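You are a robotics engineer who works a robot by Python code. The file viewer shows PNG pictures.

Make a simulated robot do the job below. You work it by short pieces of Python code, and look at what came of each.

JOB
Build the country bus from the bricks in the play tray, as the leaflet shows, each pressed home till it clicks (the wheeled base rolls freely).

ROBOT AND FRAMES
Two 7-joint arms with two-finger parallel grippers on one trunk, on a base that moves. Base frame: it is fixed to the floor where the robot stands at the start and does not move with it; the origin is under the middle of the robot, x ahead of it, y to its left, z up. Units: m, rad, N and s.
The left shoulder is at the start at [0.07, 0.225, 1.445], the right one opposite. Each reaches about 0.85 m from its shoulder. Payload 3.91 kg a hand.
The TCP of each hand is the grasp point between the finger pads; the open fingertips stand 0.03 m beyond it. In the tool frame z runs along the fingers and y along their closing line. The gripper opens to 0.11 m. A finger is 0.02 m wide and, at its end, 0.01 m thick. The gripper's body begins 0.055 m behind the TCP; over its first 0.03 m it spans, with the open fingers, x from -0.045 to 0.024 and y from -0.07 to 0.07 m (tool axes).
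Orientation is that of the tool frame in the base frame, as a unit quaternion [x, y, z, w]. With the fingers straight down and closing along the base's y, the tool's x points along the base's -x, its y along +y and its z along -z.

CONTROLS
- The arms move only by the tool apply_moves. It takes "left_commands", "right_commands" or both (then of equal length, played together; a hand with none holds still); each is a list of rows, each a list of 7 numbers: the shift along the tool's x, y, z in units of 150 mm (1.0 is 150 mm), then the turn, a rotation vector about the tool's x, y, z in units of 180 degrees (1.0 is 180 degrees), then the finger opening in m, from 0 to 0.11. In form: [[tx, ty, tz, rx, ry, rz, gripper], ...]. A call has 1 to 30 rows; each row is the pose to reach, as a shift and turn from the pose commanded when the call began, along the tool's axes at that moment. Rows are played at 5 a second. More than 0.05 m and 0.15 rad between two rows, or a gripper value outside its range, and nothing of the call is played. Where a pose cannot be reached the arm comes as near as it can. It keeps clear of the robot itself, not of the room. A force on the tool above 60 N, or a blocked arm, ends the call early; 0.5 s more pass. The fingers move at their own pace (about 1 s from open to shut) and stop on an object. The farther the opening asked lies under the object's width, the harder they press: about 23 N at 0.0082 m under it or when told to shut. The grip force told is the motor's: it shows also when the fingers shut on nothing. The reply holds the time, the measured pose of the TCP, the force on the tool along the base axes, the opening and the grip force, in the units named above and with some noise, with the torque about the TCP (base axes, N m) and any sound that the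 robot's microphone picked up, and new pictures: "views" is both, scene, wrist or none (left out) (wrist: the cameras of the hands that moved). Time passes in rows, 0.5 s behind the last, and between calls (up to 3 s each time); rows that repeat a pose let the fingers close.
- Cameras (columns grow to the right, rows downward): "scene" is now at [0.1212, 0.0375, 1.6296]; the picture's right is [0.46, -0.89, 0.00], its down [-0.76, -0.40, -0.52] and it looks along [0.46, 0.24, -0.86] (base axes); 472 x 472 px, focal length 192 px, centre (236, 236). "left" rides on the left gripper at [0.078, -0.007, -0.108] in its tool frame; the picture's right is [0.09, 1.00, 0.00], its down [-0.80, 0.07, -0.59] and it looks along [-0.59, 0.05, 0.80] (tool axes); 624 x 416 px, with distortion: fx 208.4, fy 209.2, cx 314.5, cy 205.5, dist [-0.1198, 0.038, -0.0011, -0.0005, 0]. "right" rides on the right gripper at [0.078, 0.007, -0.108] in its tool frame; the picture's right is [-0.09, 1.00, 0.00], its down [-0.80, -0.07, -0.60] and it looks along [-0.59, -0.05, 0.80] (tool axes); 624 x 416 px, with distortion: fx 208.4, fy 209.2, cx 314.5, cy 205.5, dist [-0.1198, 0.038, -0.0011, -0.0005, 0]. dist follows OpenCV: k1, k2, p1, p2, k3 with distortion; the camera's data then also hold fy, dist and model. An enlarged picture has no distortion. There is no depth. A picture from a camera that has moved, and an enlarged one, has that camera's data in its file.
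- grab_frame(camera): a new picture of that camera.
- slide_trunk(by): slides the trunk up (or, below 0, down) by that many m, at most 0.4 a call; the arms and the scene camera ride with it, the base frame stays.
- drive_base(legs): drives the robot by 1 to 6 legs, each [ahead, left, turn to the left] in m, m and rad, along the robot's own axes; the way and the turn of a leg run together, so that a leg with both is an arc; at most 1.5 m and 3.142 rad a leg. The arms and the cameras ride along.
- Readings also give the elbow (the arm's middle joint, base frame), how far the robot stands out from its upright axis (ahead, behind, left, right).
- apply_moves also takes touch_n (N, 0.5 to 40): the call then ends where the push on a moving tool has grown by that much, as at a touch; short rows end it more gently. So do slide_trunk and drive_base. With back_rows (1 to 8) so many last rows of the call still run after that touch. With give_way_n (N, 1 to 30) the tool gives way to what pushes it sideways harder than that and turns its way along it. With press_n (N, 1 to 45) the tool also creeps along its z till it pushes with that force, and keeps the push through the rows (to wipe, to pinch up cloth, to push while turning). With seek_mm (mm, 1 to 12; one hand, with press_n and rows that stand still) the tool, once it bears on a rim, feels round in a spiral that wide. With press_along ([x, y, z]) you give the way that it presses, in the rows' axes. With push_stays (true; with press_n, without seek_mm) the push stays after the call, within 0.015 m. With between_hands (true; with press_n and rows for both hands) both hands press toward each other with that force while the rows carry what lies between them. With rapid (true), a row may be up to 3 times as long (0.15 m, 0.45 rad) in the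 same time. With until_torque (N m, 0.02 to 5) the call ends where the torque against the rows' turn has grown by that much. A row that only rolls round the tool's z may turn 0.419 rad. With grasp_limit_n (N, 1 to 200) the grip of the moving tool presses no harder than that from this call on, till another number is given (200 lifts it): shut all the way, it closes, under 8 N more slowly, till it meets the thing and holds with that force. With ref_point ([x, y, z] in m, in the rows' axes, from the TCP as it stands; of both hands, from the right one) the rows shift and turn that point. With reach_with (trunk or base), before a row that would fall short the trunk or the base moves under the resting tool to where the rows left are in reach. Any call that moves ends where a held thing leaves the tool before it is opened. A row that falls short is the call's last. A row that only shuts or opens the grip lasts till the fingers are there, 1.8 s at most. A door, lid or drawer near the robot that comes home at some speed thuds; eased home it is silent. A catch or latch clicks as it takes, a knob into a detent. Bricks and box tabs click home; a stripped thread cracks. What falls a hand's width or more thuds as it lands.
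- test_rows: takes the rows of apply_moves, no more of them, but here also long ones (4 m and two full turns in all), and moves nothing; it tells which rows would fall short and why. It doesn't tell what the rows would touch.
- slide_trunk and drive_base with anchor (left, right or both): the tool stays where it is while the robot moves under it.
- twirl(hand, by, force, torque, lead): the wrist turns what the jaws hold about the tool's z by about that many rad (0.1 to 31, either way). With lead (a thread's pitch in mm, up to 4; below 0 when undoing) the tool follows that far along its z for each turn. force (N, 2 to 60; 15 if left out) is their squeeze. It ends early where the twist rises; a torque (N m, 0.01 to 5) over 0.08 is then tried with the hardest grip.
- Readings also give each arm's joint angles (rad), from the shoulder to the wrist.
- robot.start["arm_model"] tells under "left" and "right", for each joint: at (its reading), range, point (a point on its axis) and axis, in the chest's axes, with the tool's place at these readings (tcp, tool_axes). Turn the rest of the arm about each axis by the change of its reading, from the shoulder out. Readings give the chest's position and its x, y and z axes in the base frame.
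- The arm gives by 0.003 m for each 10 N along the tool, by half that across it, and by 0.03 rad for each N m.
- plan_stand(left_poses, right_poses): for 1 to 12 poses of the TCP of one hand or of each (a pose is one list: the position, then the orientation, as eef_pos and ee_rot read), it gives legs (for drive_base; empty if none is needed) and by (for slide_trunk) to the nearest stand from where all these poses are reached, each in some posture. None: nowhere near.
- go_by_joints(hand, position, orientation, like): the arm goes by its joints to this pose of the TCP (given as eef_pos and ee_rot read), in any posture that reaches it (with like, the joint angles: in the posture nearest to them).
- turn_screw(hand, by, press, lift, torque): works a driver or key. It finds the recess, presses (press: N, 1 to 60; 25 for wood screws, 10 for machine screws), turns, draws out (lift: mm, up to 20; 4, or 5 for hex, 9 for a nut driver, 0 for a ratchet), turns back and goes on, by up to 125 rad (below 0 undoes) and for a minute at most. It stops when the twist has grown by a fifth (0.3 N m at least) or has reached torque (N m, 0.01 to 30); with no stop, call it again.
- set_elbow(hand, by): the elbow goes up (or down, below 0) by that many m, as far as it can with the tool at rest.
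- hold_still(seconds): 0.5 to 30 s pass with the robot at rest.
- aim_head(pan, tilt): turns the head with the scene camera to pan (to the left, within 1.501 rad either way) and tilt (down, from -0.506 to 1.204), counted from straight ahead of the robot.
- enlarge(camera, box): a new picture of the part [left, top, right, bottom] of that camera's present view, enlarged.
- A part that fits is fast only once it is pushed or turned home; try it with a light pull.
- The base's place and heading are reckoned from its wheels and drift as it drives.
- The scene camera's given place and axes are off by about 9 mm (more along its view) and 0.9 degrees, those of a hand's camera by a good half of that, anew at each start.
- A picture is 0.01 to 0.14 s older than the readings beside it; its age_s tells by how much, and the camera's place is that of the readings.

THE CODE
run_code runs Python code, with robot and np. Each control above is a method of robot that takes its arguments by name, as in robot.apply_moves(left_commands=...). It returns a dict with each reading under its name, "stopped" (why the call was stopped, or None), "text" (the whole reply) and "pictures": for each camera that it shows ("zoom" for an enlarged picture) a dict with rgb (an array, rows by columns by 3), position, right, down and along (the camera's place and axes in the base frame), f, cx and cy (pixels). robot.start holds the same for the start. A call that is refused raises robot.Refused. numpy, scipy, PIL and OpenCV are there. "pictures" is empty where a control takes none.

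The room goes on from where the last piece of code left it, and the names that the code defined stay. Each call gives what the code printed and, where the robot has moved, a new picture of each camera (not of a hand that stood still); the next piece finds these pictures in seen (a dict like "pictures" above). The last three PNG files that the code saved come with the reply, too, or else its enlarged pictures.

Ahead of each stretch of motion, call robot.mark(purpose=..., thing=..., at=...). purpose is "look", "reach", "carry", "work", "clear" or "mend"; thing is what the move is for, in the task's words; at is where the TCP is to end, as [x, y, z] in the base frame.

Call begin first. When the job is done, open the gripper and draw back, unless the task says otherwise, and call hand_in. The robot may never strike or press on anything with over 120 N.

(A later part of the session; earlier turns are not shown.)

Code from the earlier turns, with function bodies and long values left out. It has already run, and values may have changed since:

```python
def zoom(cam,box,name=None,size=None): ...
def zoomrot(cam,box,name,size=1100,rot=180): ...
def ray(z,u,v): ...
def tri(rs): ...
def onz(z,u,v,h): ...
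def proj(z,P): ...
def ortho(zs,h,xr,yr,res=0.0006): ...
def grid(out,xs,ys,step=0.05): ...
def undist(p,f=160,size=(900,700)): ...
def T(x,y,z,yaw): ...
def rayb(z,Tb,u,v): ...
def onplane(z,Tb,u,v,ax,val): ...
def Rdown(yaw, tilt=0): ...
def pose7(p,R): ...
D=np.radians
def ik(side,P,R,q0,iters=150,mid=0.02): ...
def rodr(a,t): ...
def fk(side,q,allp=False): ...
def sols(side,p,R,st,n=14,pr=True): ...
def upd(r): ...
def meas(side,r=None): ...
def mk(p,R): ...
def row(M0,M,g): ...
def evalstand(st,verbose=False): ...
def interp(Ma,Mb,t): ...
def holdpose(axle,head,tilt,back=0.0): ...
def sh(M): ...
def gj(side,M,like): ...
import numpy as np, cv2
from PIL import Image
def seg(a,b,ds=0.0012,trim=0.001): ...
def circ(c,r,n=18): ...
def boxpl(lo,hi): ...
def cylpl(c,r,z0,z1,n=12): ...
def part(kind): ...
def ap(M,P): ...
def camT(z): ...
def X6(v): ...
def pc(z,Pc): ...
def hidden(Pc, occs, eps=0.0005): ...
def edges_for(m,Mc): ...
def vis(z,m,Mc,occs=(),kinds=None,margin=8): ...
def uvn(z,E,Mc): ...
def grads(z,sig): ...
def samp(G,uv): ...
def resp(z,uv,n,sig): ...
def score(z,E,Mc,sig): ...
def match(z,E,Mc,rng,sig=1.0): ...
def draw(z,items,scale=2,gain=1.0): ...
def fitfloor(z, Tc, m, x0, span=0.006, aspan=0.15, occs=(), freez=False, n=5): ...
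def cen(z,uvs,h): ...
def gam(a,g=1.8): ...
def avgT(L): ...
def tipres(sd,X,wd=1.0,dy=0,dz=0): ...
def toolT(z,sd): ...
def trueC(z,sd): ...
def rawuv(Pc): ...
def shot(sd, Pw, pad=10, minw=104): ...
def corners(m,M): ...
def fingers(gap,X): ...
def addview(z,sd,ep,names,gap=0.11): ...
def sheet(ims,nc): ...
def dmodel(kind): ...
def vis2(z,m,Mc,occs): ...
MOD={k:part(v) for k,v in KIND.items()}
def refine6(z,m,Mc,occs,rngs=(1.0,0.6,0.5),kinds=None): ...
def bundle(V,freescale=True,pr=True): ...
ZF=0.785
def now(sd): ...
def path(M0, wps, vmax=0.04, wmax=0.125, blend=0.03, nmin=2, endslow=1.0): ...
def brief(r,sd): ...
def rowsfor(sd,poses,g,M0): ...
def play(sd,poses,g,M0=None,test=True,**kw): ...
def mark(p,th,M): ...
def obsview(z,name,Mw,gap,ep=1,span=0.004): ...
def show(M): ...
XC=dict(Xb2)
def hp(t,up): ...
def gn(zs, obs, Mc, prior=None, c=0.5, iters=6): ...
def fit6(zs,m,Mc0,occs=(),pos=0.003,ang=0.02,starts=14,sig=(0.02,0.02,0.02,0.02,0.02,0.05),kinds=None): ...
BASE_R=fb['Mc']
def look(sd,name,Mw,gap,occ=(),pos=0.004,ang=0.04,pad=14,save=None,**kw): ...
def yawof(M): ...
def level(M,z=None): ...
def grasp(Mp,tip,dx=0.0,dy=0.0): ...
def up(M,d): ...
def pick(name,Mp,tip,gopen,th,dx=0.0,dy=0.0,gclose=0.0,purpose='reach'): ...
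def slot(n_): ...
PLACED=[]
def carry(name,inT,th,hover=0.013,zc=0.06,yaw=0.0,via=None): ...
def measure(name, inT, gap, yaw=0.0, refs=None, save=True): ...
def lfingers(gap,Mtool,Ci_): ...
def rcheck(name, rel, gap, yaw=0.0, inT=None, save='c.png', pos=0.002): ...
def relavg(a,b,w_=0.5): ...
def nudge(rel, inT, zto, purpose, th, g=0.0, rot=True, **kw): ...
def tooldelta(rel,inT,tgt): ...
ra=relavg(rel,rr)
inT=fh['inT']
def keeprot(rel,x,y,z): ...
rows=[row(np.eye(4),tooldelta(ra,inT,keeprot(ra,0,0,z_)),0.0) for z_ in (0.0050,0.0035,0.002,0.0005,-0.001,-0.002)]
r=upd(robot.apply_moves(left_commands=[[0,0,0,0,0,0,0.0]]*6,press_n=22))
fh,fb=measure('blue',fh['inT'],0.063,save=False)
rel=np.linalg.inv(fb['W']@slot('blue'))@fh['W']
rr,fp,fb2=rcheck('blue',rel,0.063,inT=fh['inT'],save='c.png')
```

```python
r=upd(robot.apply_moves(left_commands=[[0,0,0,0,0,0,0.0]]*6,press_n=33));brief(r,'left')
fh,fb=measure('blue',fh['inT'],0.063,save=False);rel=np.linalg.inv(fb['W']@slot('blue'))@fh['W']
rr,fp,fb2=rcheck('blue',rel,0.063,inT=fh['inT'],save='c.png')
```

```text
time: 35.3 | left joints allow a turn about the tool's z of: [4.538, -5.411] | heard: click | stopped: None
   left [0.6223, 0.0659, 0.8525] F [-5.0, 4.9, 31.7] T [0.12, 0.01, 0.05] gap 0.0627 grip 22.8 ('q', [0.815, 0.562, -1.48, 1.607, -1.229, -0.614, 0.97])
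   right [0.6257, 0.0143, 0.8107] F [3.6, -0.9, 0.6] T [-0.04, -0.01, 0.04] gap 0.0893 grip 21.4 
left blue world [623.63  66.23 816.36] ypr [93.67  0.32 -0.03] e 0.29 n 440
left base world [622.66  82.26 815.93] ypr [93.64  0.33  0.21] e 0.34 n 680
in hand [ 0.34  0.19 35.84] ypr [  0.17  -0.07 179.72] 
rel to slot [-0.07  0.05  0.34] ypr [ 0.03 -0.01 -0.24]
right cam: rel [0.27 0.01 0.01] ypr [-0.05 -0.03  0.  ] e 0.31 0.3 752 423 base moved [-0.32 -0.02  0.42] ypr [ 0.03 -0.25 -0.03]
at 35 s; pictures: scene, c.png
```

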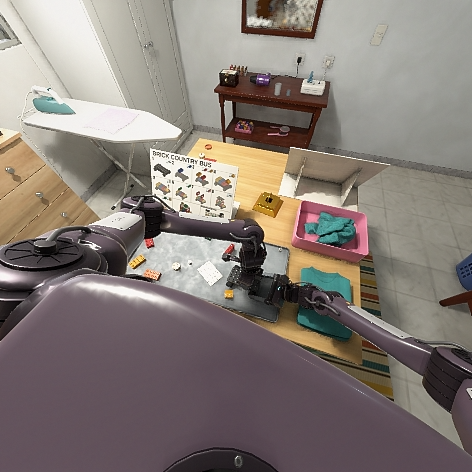

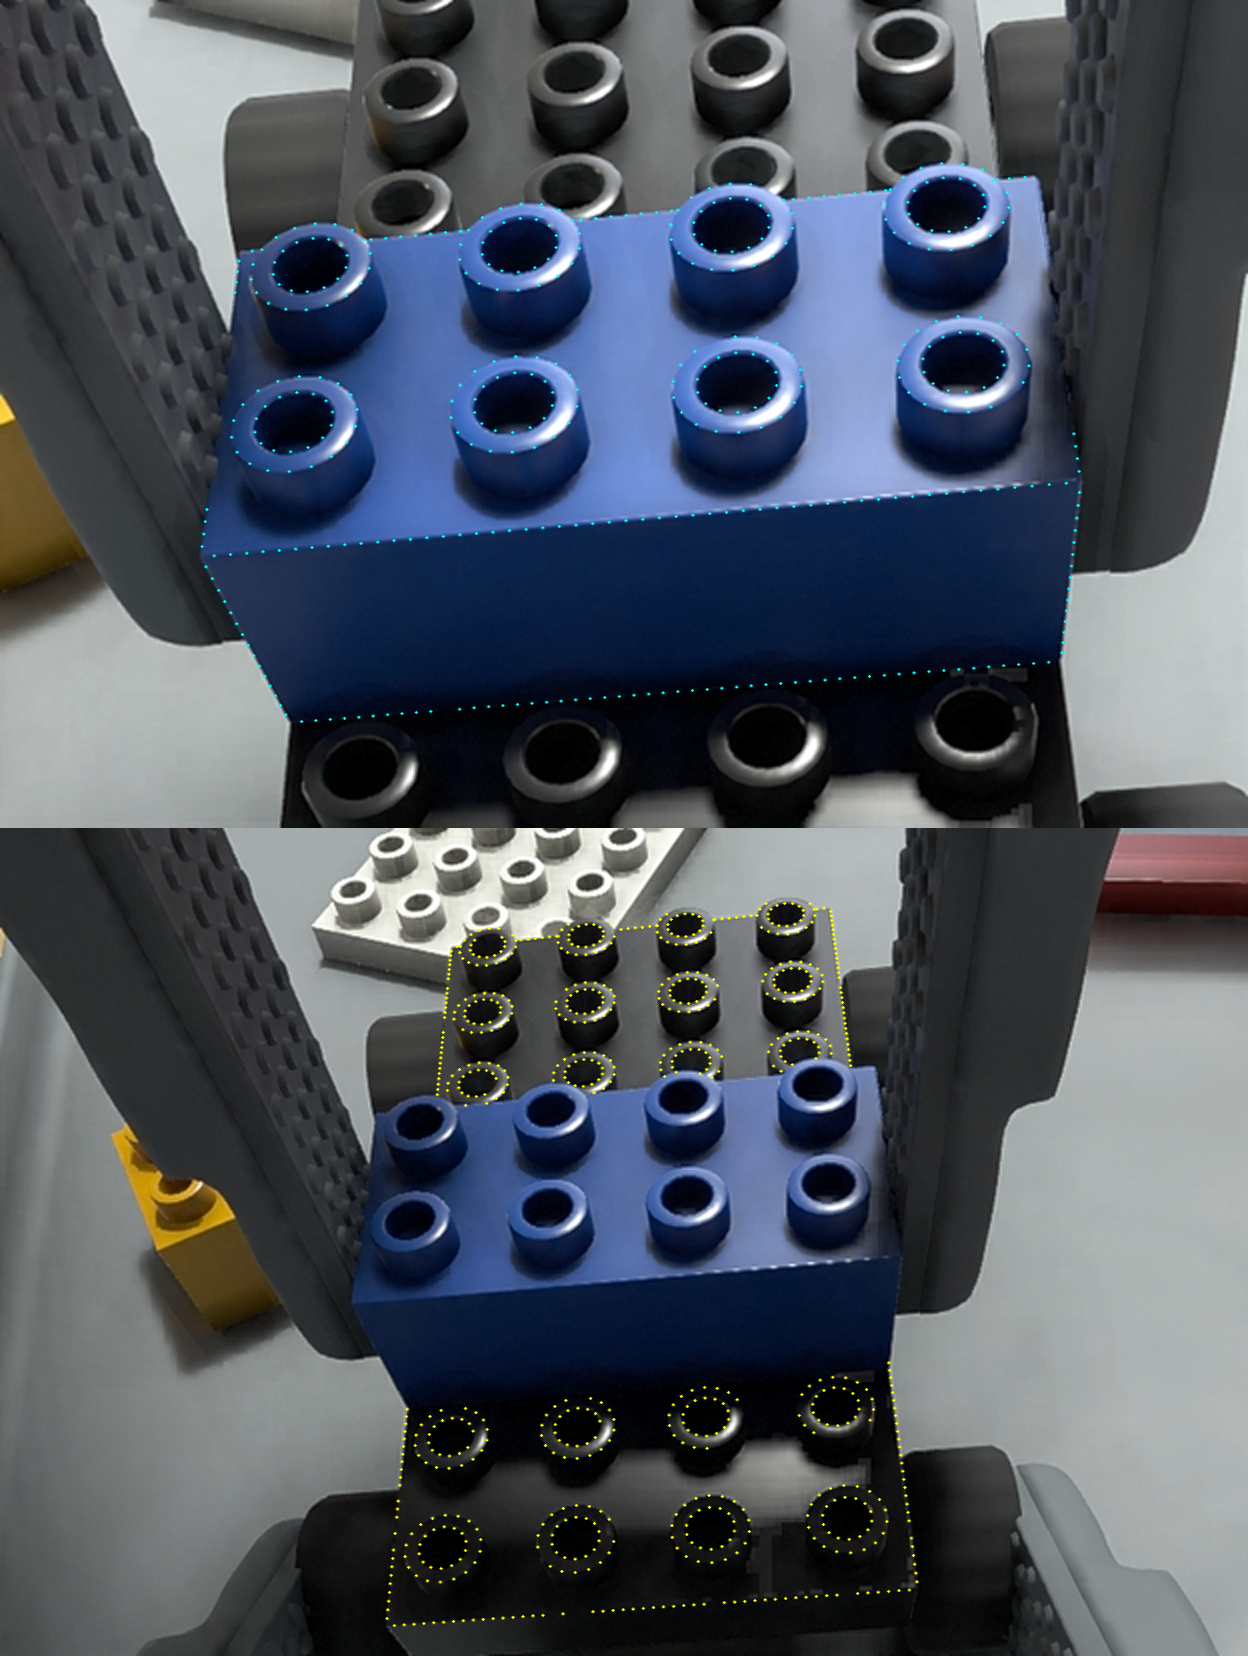

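```python
def composite(names):
    m=dict(part('base'));E=[m['E']];K=[m['K']];occ=list(m['occ']);hmax=0
    for n_ in names:
        p=MOD[n_];S_=slot(n_)
        E.append(np.c_[ap(S_,p['E'][:,:3]),p['E'][:,3:]]);K.append(p['K']);hmax=max(hmax,S_[2,3]+p['h'])
        for pl in p['occ']:
            pl=pl.copy();pl[:,3]+=pl[:,:3]@S_[:3,3];occ.append(pl)
    m.update(E=np.vstack(E),K=np.concatenate(K),occ=occ,h=hmax);return m
def placed(n_):
    PLACED.append(n_);MOD['base']=composite(PLACED)
placed('blue');TB=fb['W']
Mbefore=now('left');mark('clear','blue 2x4 brick',up(Mbefore,0.04))
r=upd(robot.apply_moves(left_commands=[[0,0,0,0,0,0,0.073]]));brief(r,'left')
print(show(np.linalg.inv(Mbefore)@now('left')))
```

```text
time: 36.6 | left joints allow a turn about the tool's z of: [4.538, -2.094] | stopped: None
   left [0.6238, 0.0664, 0.8526] F [-0.9, 0.3, 0.1] T [-0.01, 0.01, -0.02] gap 0.0722 grip 0.0 ('q', [0.813, 0.565, -1.478, 1.616, -1.232, -0.618, 0.974])
   right [0.6258, 0.0148, 0.8112] F [0.3, -0.1, 0.7] T [0.0, -0.05, -0.04] gap 0.0893 grip 21.3 
[ 0.26  0.99 -0.01] ypr [ 0.1  -0.08  0.01]
at 37 s; pictures: scene, left
```

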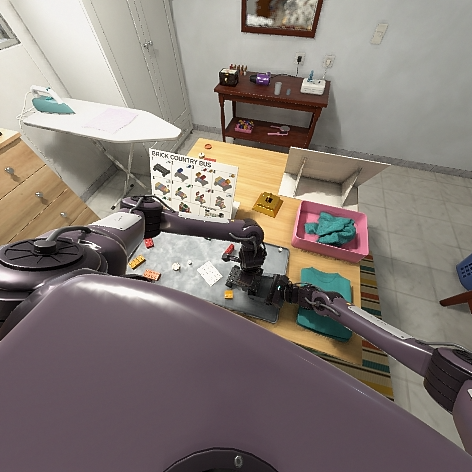

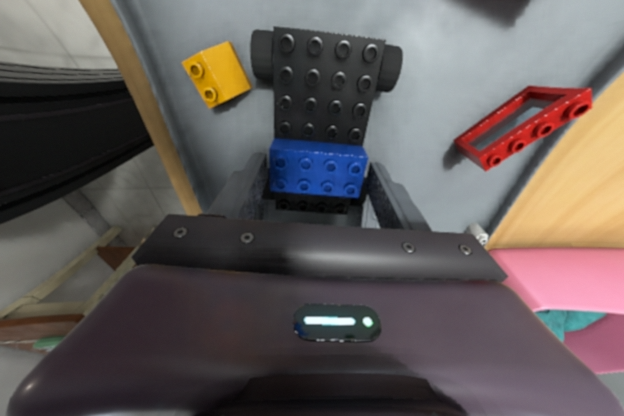

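```python
def transit(Gh,th,g0,g1,rise=0.03,ztip=0.07,via=None,clearth=None):
    M0=now('left');zt=max(ZF+ztip+0.03,M0[2,3]+rise+0.008)
    A=up(M0,zt-M0[2,3]);E_=up(Gh,max(0,max(ZF+0.06+0.03,Gh[2,3]+0.015)-Gh[2,3]))
    ps=path(M0,[up(M0,rise),interp(A,E_,0.06)]+([] if via is None else via)+[interp(A,E_,0.96),Gh],vmax=0.042,wmax=0.13,blend=0.035,endslow=1.3)
    g=[g0 if np.linalg.norm(M[:2,3]-M0[:2,3])<0.01 and M[2,3]<M0[2,3]+rise else g1 for M in ps]
    mark('reach',th,Gh);return play('left',ps,g,M0)
Mr=T(0.589,0.564,0.7843,D(143.1))
Gh=grasp(Mr,0.034,dx=-0.003)
r=transit(Gh,'red 2x4 brick',0.073,0.073)
fr=look('left','red',Mr,0.073,save='a.png');print(show(fr['inT']),show(np.linalg.inv(Gh)@now('left')))
def truez(z):
    Tc=trueC(z,z['sd']);return dict(z,position=Tc[:3,3],right=Tc[:3,0],down=Tc[:3,1],along=Tc[:3,2])
zt2=shot('left',ap(fr['W'],[(0.04,-0.06,0),(-0.03,-0.06,0),(0.04,0,0),(-0.03,0,0)]),10)
Image.fromarray(draw(zt2,[],2,1.3)).save('b.png')
o,xs,ys=ortho([truez(zt2)],ZF+0.01,(0.5,0.68),(0.46,0.66),0.0002)
Image.fromarray(grid(o,xs,ys,0.02)).save('c.png')
```

```text
time: 40.3 | left joints allow a turn about the tool's z of: [3.84, -2.269] | stopped: None
   left [0.5841, 0.5623, 0.8394] F [0.3, 0.6, 0.3] T [0.0, 0.01, 0.0] gap 0.0722 grip 0.0 ('q', [0.635, 1.3, -1.389, 1.086, -0.834, 0.108, 0.735])
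   right [0.6258, 0.0151, 0.8108] F [-0.2, -1.0, -0.1] T [0.03, -0.01, 0.0] gap 0.0893 grip 21.8 
left red world [590.79 563.39 783.45] ypr [142.88  -0.11  -0.06] e 0.29 n 485
[-3.92  2.9  54.96] ypr [  0.4   -0.38 179.97] [ 4.64 -2.35  9.86] ypr [-0.19  0.49 -0.03]
at 40 s; pictures: scene, left, a.png, b.png, c.png
```

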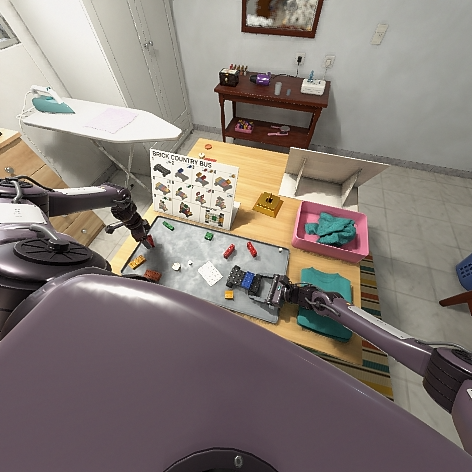

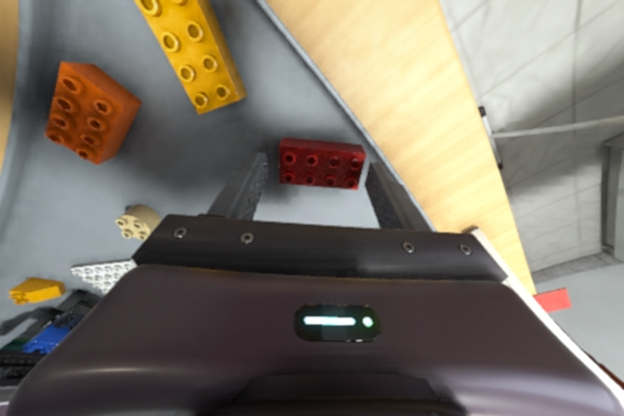

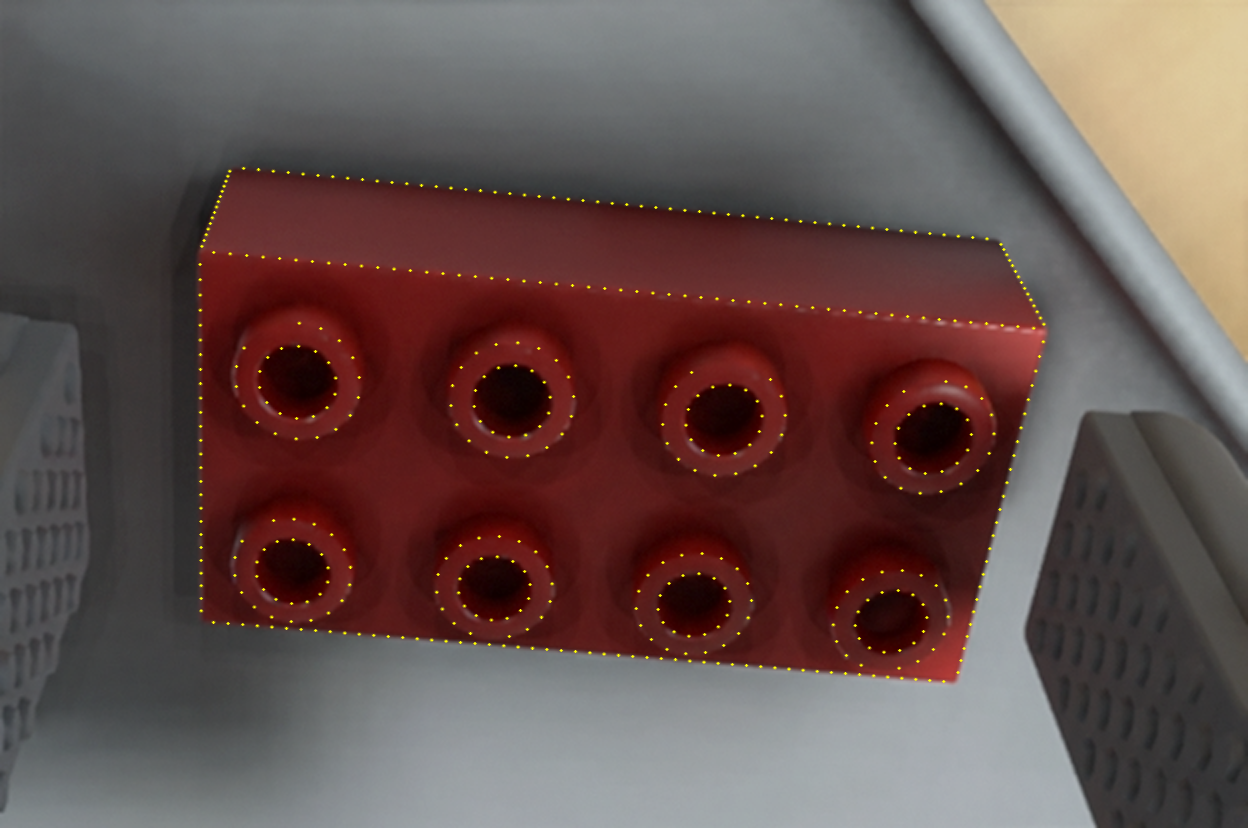

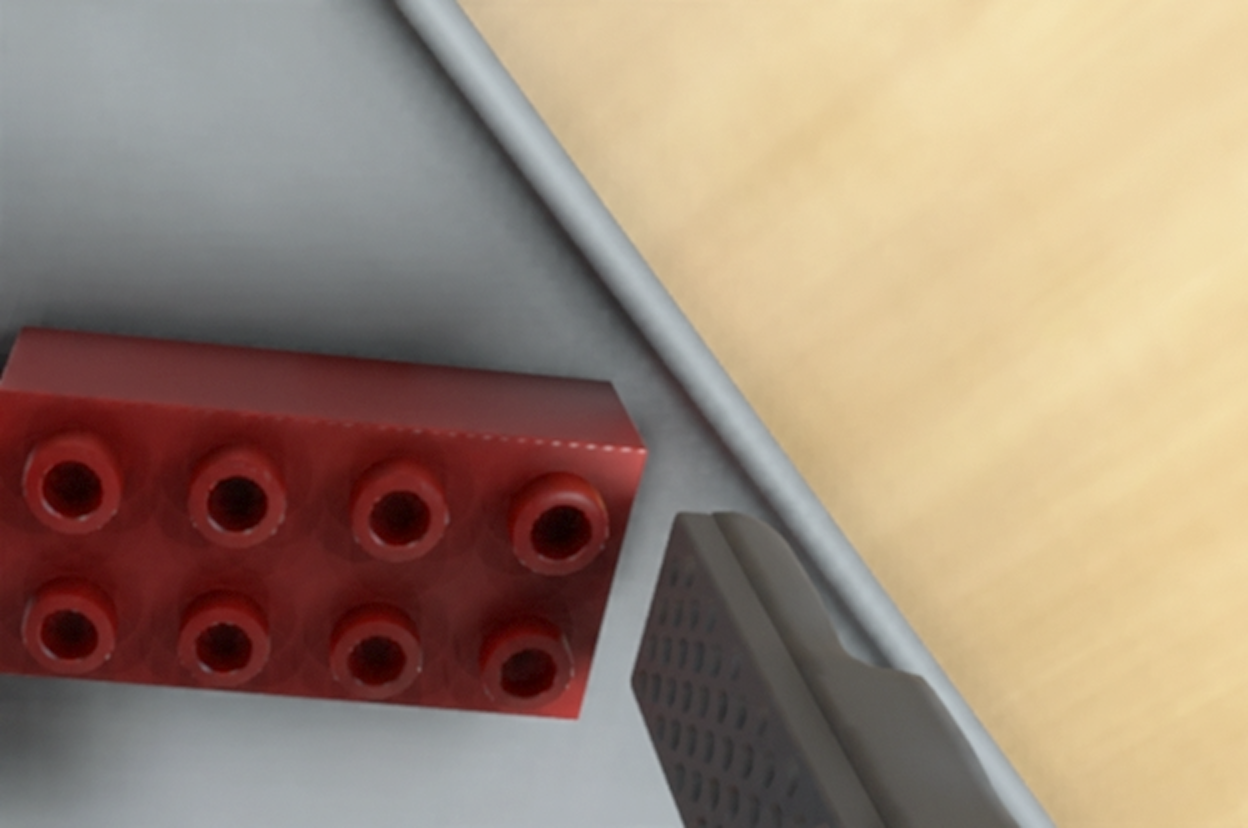

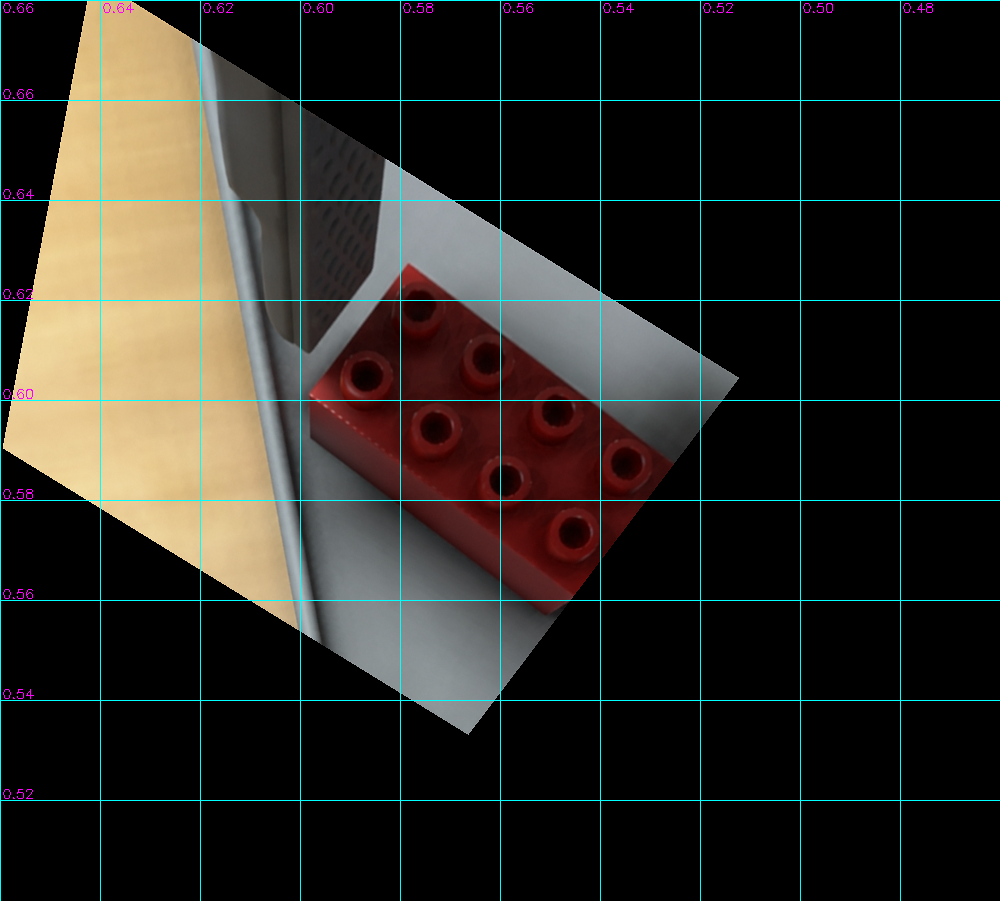

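```python
r,G=pick('red',level(fr['W']),0.007,0.072,'red 2x4 brick',dx=-0.004,dy=0.0008)
fr=look('left','red',level(fr['W']),0.063,save='a.png');print(show(fr['inT']),show(np.linalg.inv(G)@now('left')))
```

```text
time: 42.2 | left joints allow a turn about the tool's z of: [4.014, -2.443] | stopped: None
   left [0.5934, 0.5614, 0.82] F [-0.7, -0.2, 0.2] T [-0.01, 0.0, 0.01] gap 0.0722 grip 0.0 ('q', [0.627, 1.234, -1.395, 1.0, -0.805, 0.127, 0.717])
   right [0.6258, 0.0156, 0.8121] F [-0.5, -0.2, 0.5] T [-0.01, -0.02, 0.02] gap 0.0893 grip 21.2 
time: 43.3 | left joints allow a turn about the tool's z of: [4.014, -2.443] | stopped: None
   left [0.5938, 0.5615, 0.8205] F [-0.8, -0.3, 1.1] T [-0.05, 0.03, -0.01] gap 0.0626 grip 23.1 ('q', [0.627, 1.234, -1.395, 1.0, -0.808, 0.122, 0.717])
   right [0.6258, 0.0156, 0.8121] F [0.2, 0.0, -0.3] T [-0.04, -0.01, 0.01] gap 0.0893 grip 21.9 
left red world [591.   563.88 783.93] ypr [142.95  -0.19  -0.05] e 0.37 n 451
[ 4.25  0.19 36.45] ypr [   0.27    0.46 -179.87] [0.05 1.03 0.05] ypr [-0.33 -0.28 -0.18]
at 43 s; pictures: scene, left, a.png
```

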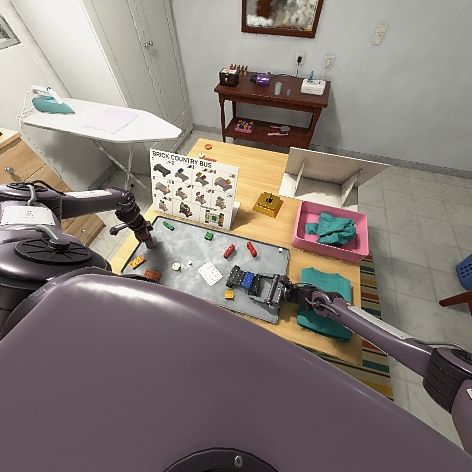

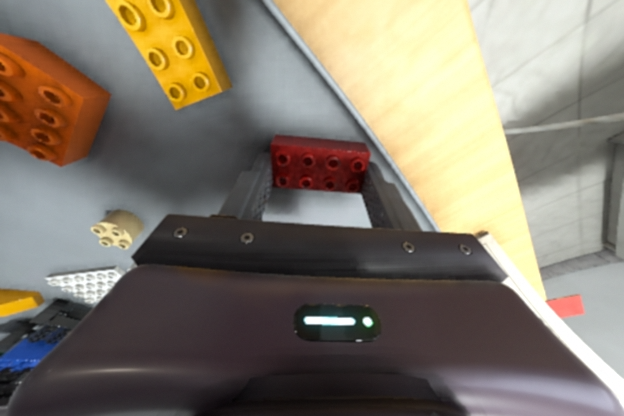

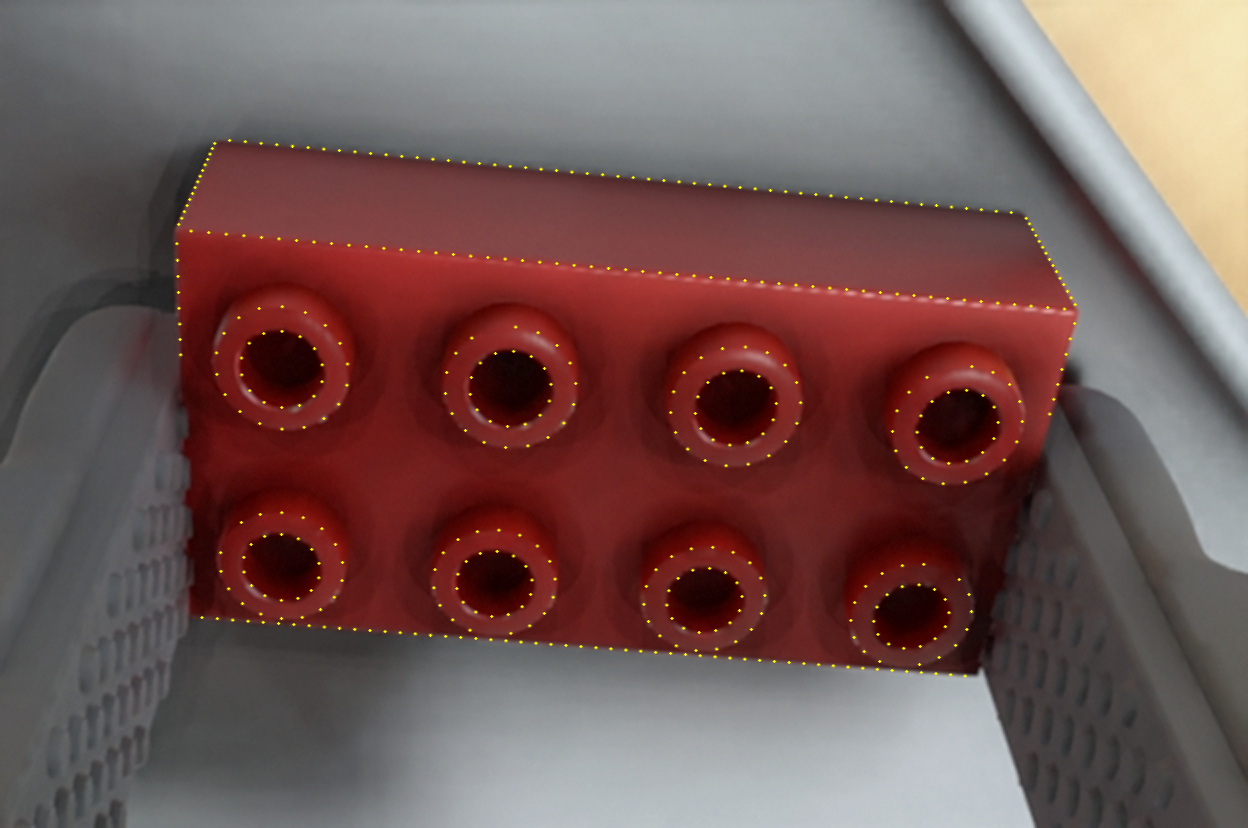

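```python
def carry(name,inT,th,hover=0.016,zc=0.06,yaw=0.0,via=None,dx=0.0,dy=0.0):
    M0=now('left');Gt=level(TB)@slot(name)@T(dx,dy,hover,yaw)@np.linalg.inv(inT)
    zt=max(ZF+zc+inT[2,3],Gt[2,3]+0.02)
    A=M0.copy();A[2,3]=zt;A=interp(A,up(Gt,zt-Gt[2,3]),0.04);B=interp(A,up(Gt,zt-Gt[2,3]),0.97)
    ps=path(M0,[up(M0,0.025),A]+([] if via is None else via)+[B,Gt],vmax=0.042,wmax=0.13,blend=0.035,endslow=1.4)
    mark('carry',th,Gt);r=play('left',ps,0.0,M0);return r,Gt
def measure(name,inT,gap,yaw=0.0,save=True,pos=0.005):
    Mt=now('left');Mp=Mt@inT
    fh=look('left',name,Mp,gap,pos=0.0012,ang=0.01,starts=6,sig=(0.003,0.002,0.003,0.02,0.01,0.02 if name[:4]!='lamp' else 1e-4),save='a.png' if save else None)
    fb=look('left','base',TB,gap,[(name,fh['W'])],pos=pos,ang=0.015,pad=6,save='b.png' if save else None)
    rel=np.linalg.inv(fb['W']@slot(name)@T(0,0,0,yaw))@fh['W'];print('in hand',show(fh['inT']),'\nrel to slot',show(rel));return fh,fb,rel
def rcheck(name,rel,gap,yaw=0.0,inT=None,save='c.png',pos=0.002):
    p=robot.grab_frame(camera='right')['pictures']['right'];Tc=trueC(p,'right');Ci_=np.linalg.inv(Tc);Wb=Tc@BASE_R
    Sl=slot(name)@T(0,0,0,yaw);Wp=Wb@Sl@rel
    oc=[fingers(0.092,XC['right'])]+([lfingers(gap,Wp@np.linalg.inv(inT),Ci_)] if inT is not None else [])
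    zb=shot('right',np.r_[corners(MOD['base'],Wb),corners(MOD[name],Wp)],6)
    fb=fit6(zb,MOD['base'],BASE_R,oc+[(MOD[name]['occ'],Ci_@Wp)],0.001,0.005,4,sig=(0.002,0.002,0.002,0.01,0.01,0.01))
    zp=shot('right',corners(MOD[name],Wp),12)
    fp=fit6(zp,MOD[name],fb['Mc']@Sl@rel,oc+[(MOD['base']['occ'],fb['Mc'])],pos,0.01,10,sig=(0.004,0.004,0.004,0.02,0.02,0.02 if name[:4]!='lamp' else 1e-4))
    rr=np.linalg.inv(fb['Mc']@Sl)@fp['Mc'];print('right cam: rel',show(rr),'e',fb['e'],fp['e'],fb['n'],fp['n'],'base moved',show(np.linalg.inv(BASE_R)@fb['Mc']))
    if save: Image.fromarray(np.hstack([draw(zp,[(fp['obs'][0][0],fp['Mc'],(0,255,255))],1.5,1.2),draw(zb,[(fb['obs'][0][0],fb['Mc'],(255,255,0))],1.5,1.2)])).save(save)
    return rr,fp,fb
r,Gt=carry('red',fr['inT'],'red 2x4 brick',hover=0.017,dx=0.007,zc=0.07)
fh,fb,rel=measure('red',fr['inT'],0.063);TB=fb['W'];print(show(np.linalg.inv(Gt)@now('left')))
rr,fp,fb2=rcheck('red',rel,0.063,inT=fh['inT'])
```

```text
time: 46.9 | left joints allow a turn about the tool's z of: [4.363, -2.094] | stopped: None
   left [0.6199, 0.1004, 0.8696] F [-0.3, 0.2, -0.7] T [-0.01, 0.02, 0.0] gap 0.0626 grip 22.6 ('q', [0.81, 0.688, -1.442, 1.724, -1.25, -0.604, 0.958])
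   right [0.6256, 0.0141, 0.8113] F [0.5, 0.8, -0.4] T [0.01, -0.01, 0.01] gap 0.0893 grip 22.1 
left red world [621.17 103.77 833.26] ypr [93.31  0.34 -0.03] e 0.37 n 446
left base world [622.96  82.6  816.01] ypr [93.46  0.66  0.1 ] e 0.34 n 475
in hand [ 4.28  0.17 36.28] ypr [   0.21    0.3  -179.94] 
rel to slot [ 5.04  0.54 17.49] ypr [-0.15 -0.32 -0.13]
[-1.35 -0.1  -0.16] ypr [ 0.39 -0.18  0.05]
right cam: rel [ 5.86  0.66 17.31] ypr [-0.16 -0.04  0.1 ] e 0.29 0.29 834 415 base moved [-0.24 -0.1   0.43] ypr [-0.09 -0.2  -0.09]
at 47 s; pictures: scene, left, a.png, b.png, c.png
```

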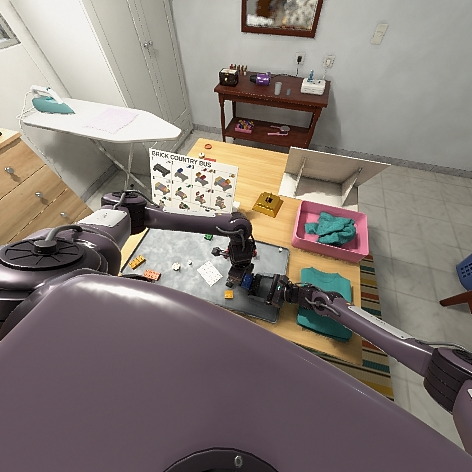

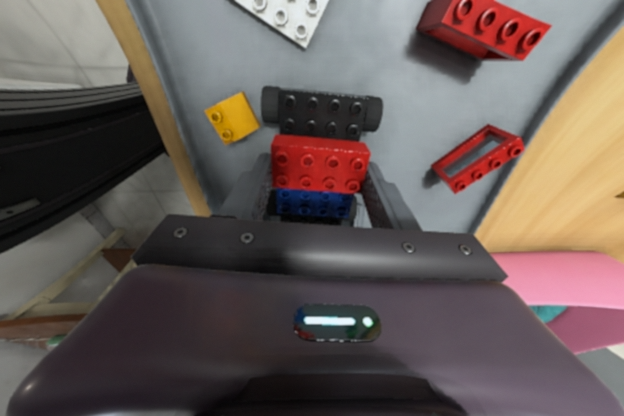

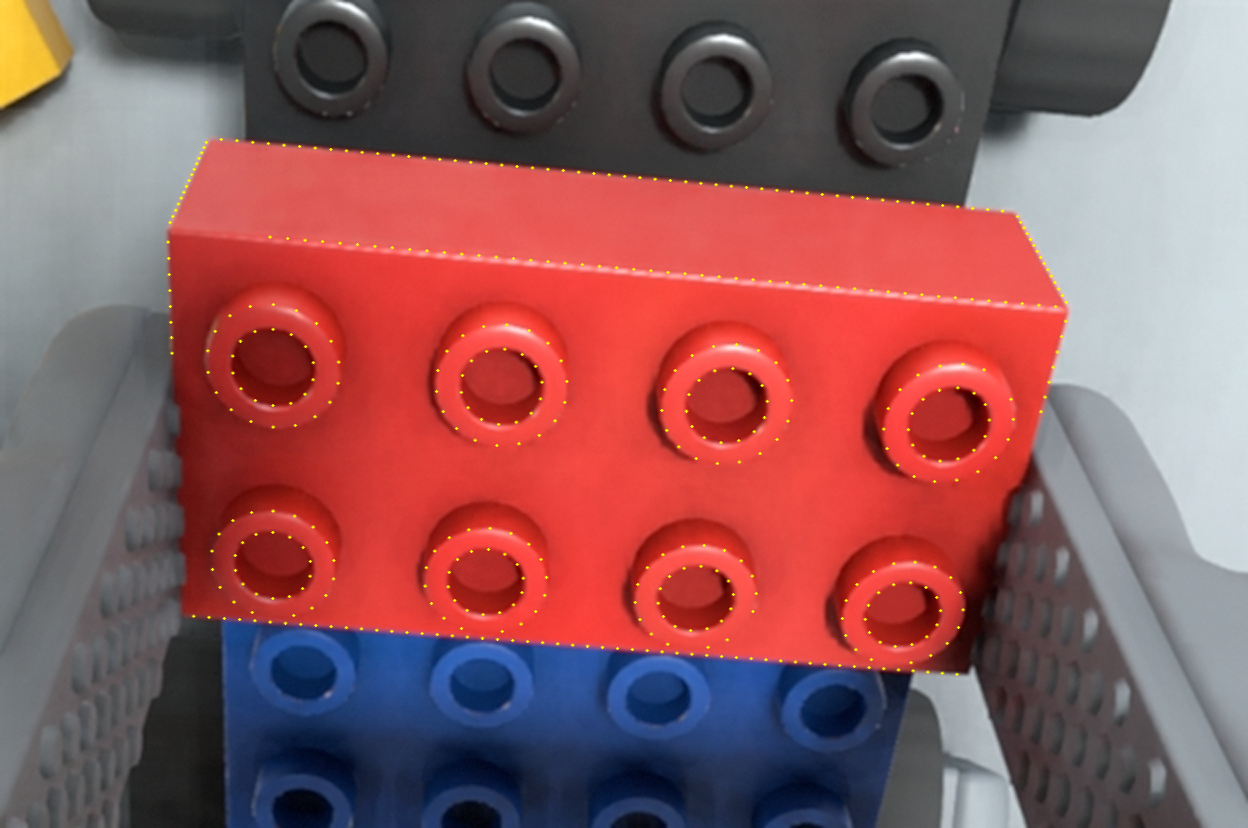

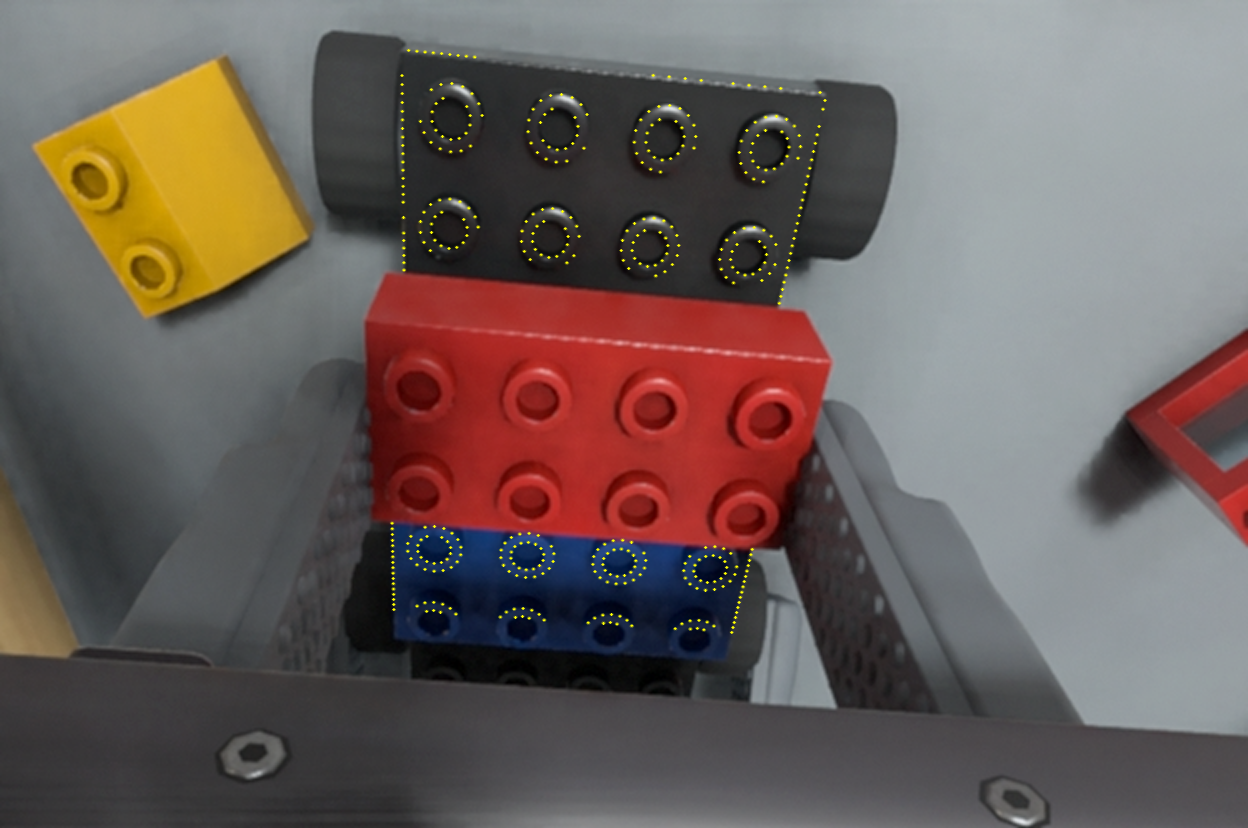

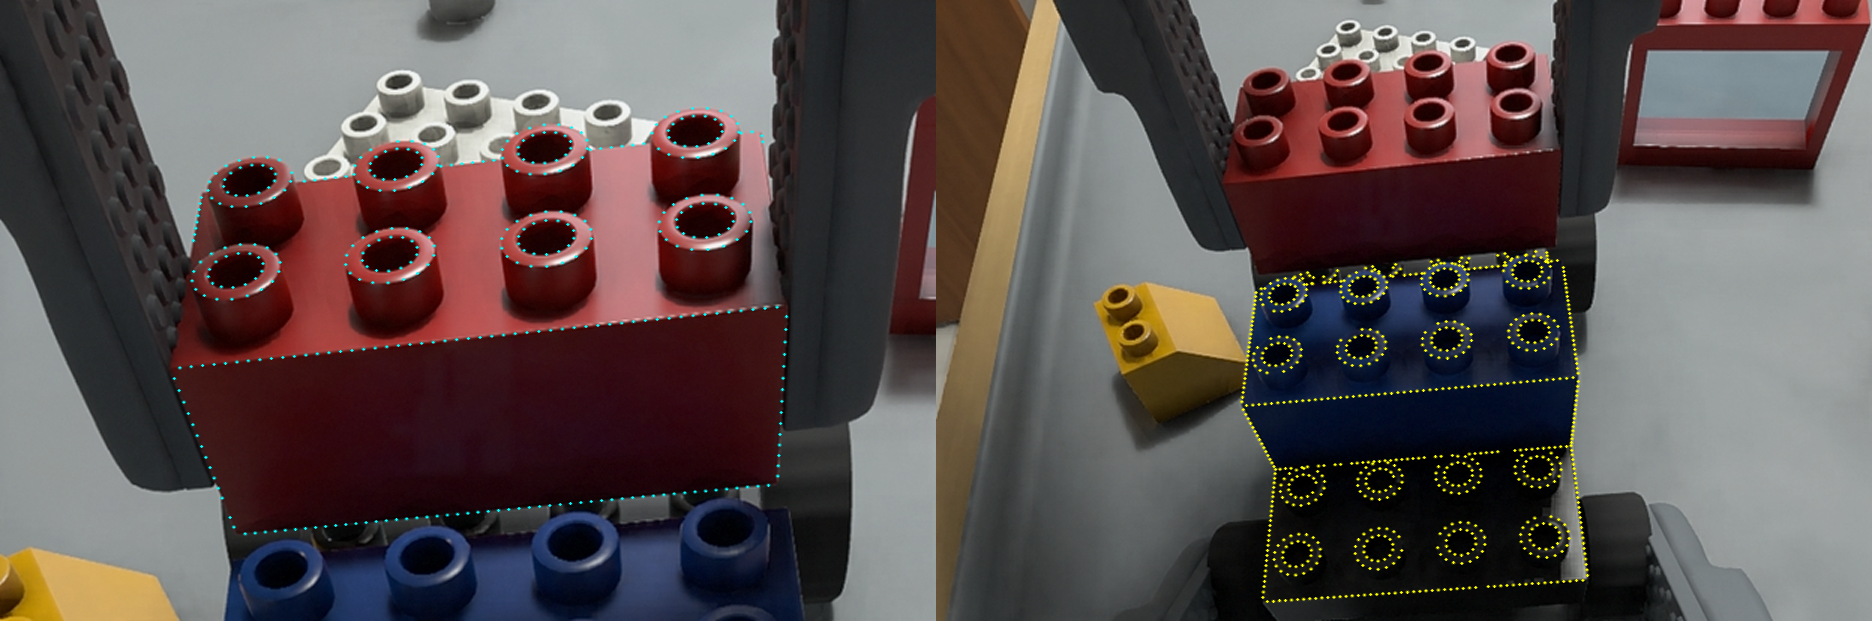

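```python
def settle(name,ra,inT,th,pts,touch=4,yawfix=True):
    # pts: waypoints (x,y,z) of the part in the slot's frame; the turn is taken out over the first two
    rows=[]
    for i,p in enumerate(pts):
        Mt=interp(ra,T(0,0,0,0 if yawfix else yawof(ra)),min(1,(i+1)/2));Mt[:3,3]=p
        rows.append(row(np.eye(4),tooldelta(ra,inT,Mt),0.0))
    mark('carry',th,now('left')@tooldelta(ra,inT,T(0,0,0,0 if yawfix else yawof(ra))))
    r=upd(robot.apply_moves(left_commands=rows,touch_n=touch));brief(r,'left');return r
ra=relavg(rel,rr,0.45)
r=settle('red',ra,fh['inT'],'red 2x4 brick',[(0.003,0,0.013),(0.0008,0,0.009),(0.0001,0,0.0065),(0,0,0.005),(0,0,0.0035),(0,0,0.002),(0,0,0.0005),(0,0,-0.001),(0,0,-0.002)])
fh,fb,rel=measure('red',fh['inT'],0.063,save=False,pos=0.003)
rr,fp,fb2=rcheck('red',rel,0.063,inT=fh['inT'])
```

```text
time: 48.9 | left joints allow a turn about the tool's z of: [4.363, -2.269] | stopped in row 7 (left hand): the force on the tool changed by as much as was asked; the commanded pose now lies on the row's line, as far along as the tool got | stopped: stopped in row 7 (left hand): the force on the tool changed by as much as was asked; the commanded pose now lies on the row's line, as far along as the tool got
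   left [0.6205, 0.0948, 0.8556] F [0.2, 0.4, 1.2] T [0.03, -0.03, 0.06] gap 0.0626 grip 23.0 ('q', [0.792, 0.661, -1.454, 1.679, -1.211, -0.614, 0.927])
   right [0.6255, 0.014, 0.8112] F [0.5, 0.0, -0.3] T [0.02, 0.0, -0.07] gap 0.0893 grip 22.1 
left red world [622.86  97.96 819.62] ypr [93.58  0.38 -0.17] e 0.33 n 446
left base world [623.85  81.89 816.26] ypr [93.5   0.98  0.04] e 0.34 n 451
in hand [ 4.27  0.17 36.33] ypr [   0.2     0.25 -179.98] 
rel to slot [0.04 0.02 3.63] ypr [ 0.08 -0.6  -0.2 ]
right cam: rel [0.24 0.13 3.22] ypr [-0.03  0.16 -0.08] e 0.3 0.24 791 340 base moved [-0.24 -0.06  0.53] ypr [-0.04 -0.34 -0.01]
at 49 s; pictures: scene, left, c.png
```

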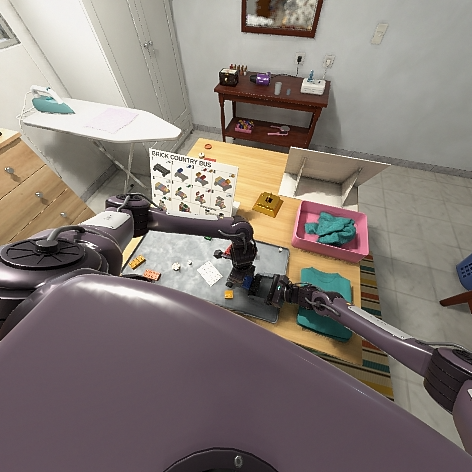

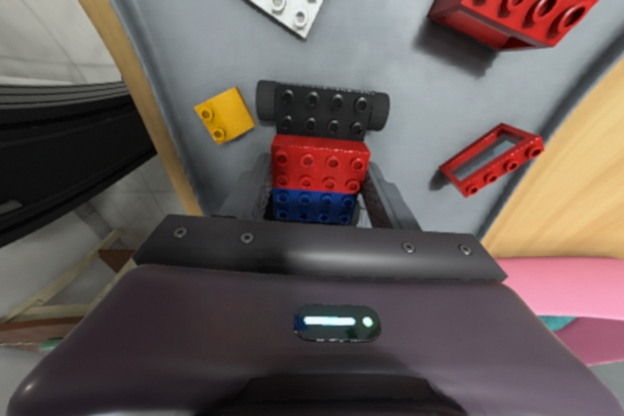

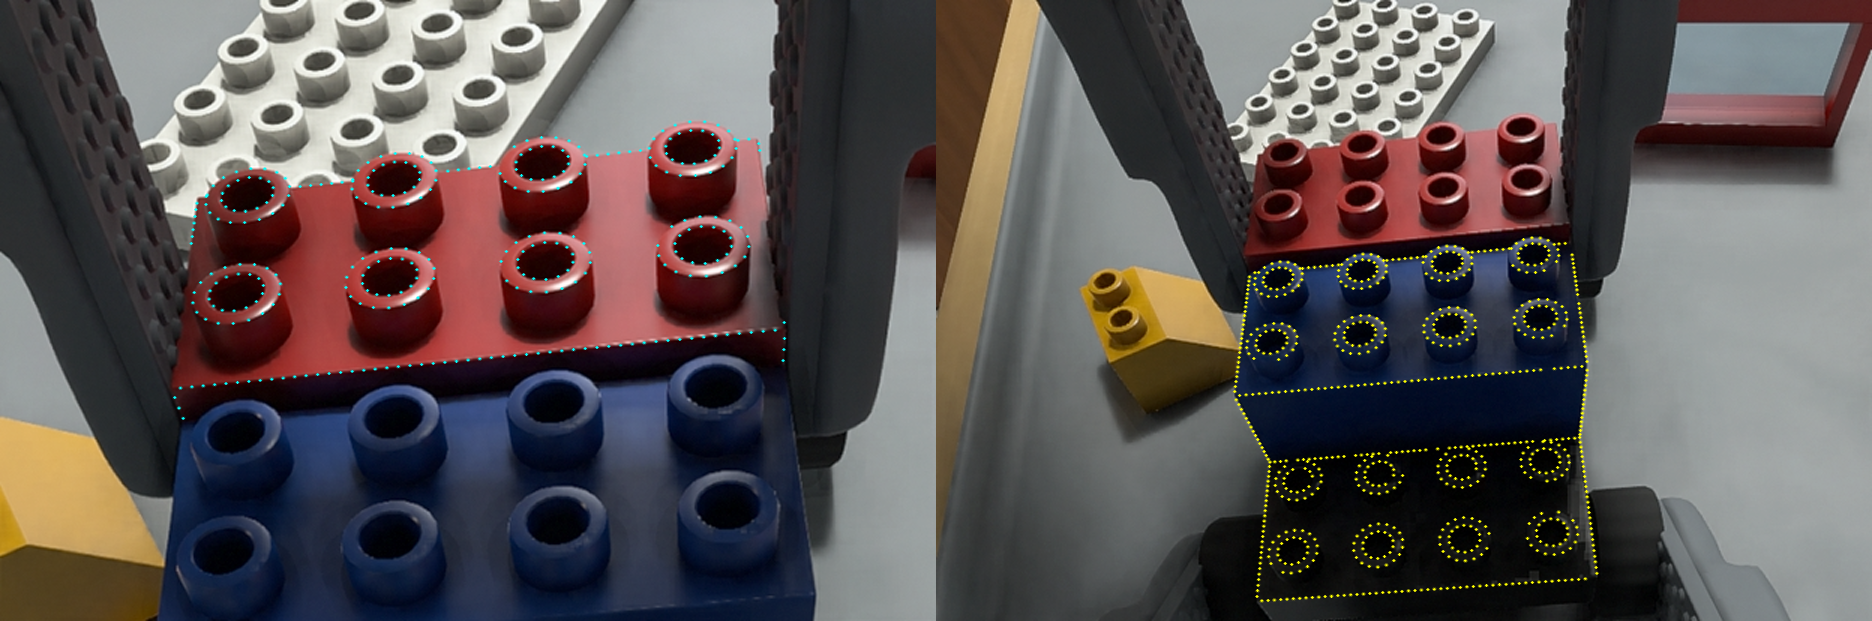

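```python
def press(name,th,F,n=7,**kw):
    M=now('left');mark('work',th,up(M,-0.0035))
    r=upd(robot.apply_moves(left_commands=[[0,0,0,0,0,0,0.0]]*n,press_n=F,**kw));brief(r,'left');return r
r=press('red','red 2x4 brick',33,8)
fh,fb,rel=measure('red',fh['inT'],0.063,save=False,pos=0.003)
rr,fp,fb2=rcheck('red',rel,0.063,inT=fh['inT'])
```

```text
time: 50.6 | left joints allow a turn about the tool's z of: [4.363, -5.411] | heard: click | stopped: None
   left [0.6216, 0.0944, 0.8519] F [-3.2, 5.3, 32.5] T [0.19, 0.08, 0.05] gap 0.0626 grip 22.9 ('q', [0.787, 0.654, -1.452, 1.656, -1.197, -0.609, 0.906])
   right [0.6255, 0.0139, 0.8111] F [1.7, -0.6, 0.4] T [0.03, 0.01, -0.04] gap 0.0893 grip 21.5 
left red world [622.65  98.4  816.57] ypr [93.69  0.24 -0.09] e 0.28 n 429
left base world [623.65  82.37 816.66] ypr [93.56  1.02  0.08] e 0.37 n 513
in hand [ 4.33  0.18 35.81] ypr [  0.1    0.44 179.93] 
rel to slot [0.07 0.   0.19] ypr [ 0.13 -0.78 -0.18]
right cam: rel [ 0.39  0.04 -0.15] ypr [-0.06 -0.09 -0.07] e 0.33 0.38 824 316 base moved [-0.27 -0.02  0.44] ypr [ 0.04 -0.16  0.06]
at 51 s; pictures: scene, left, c.png
```

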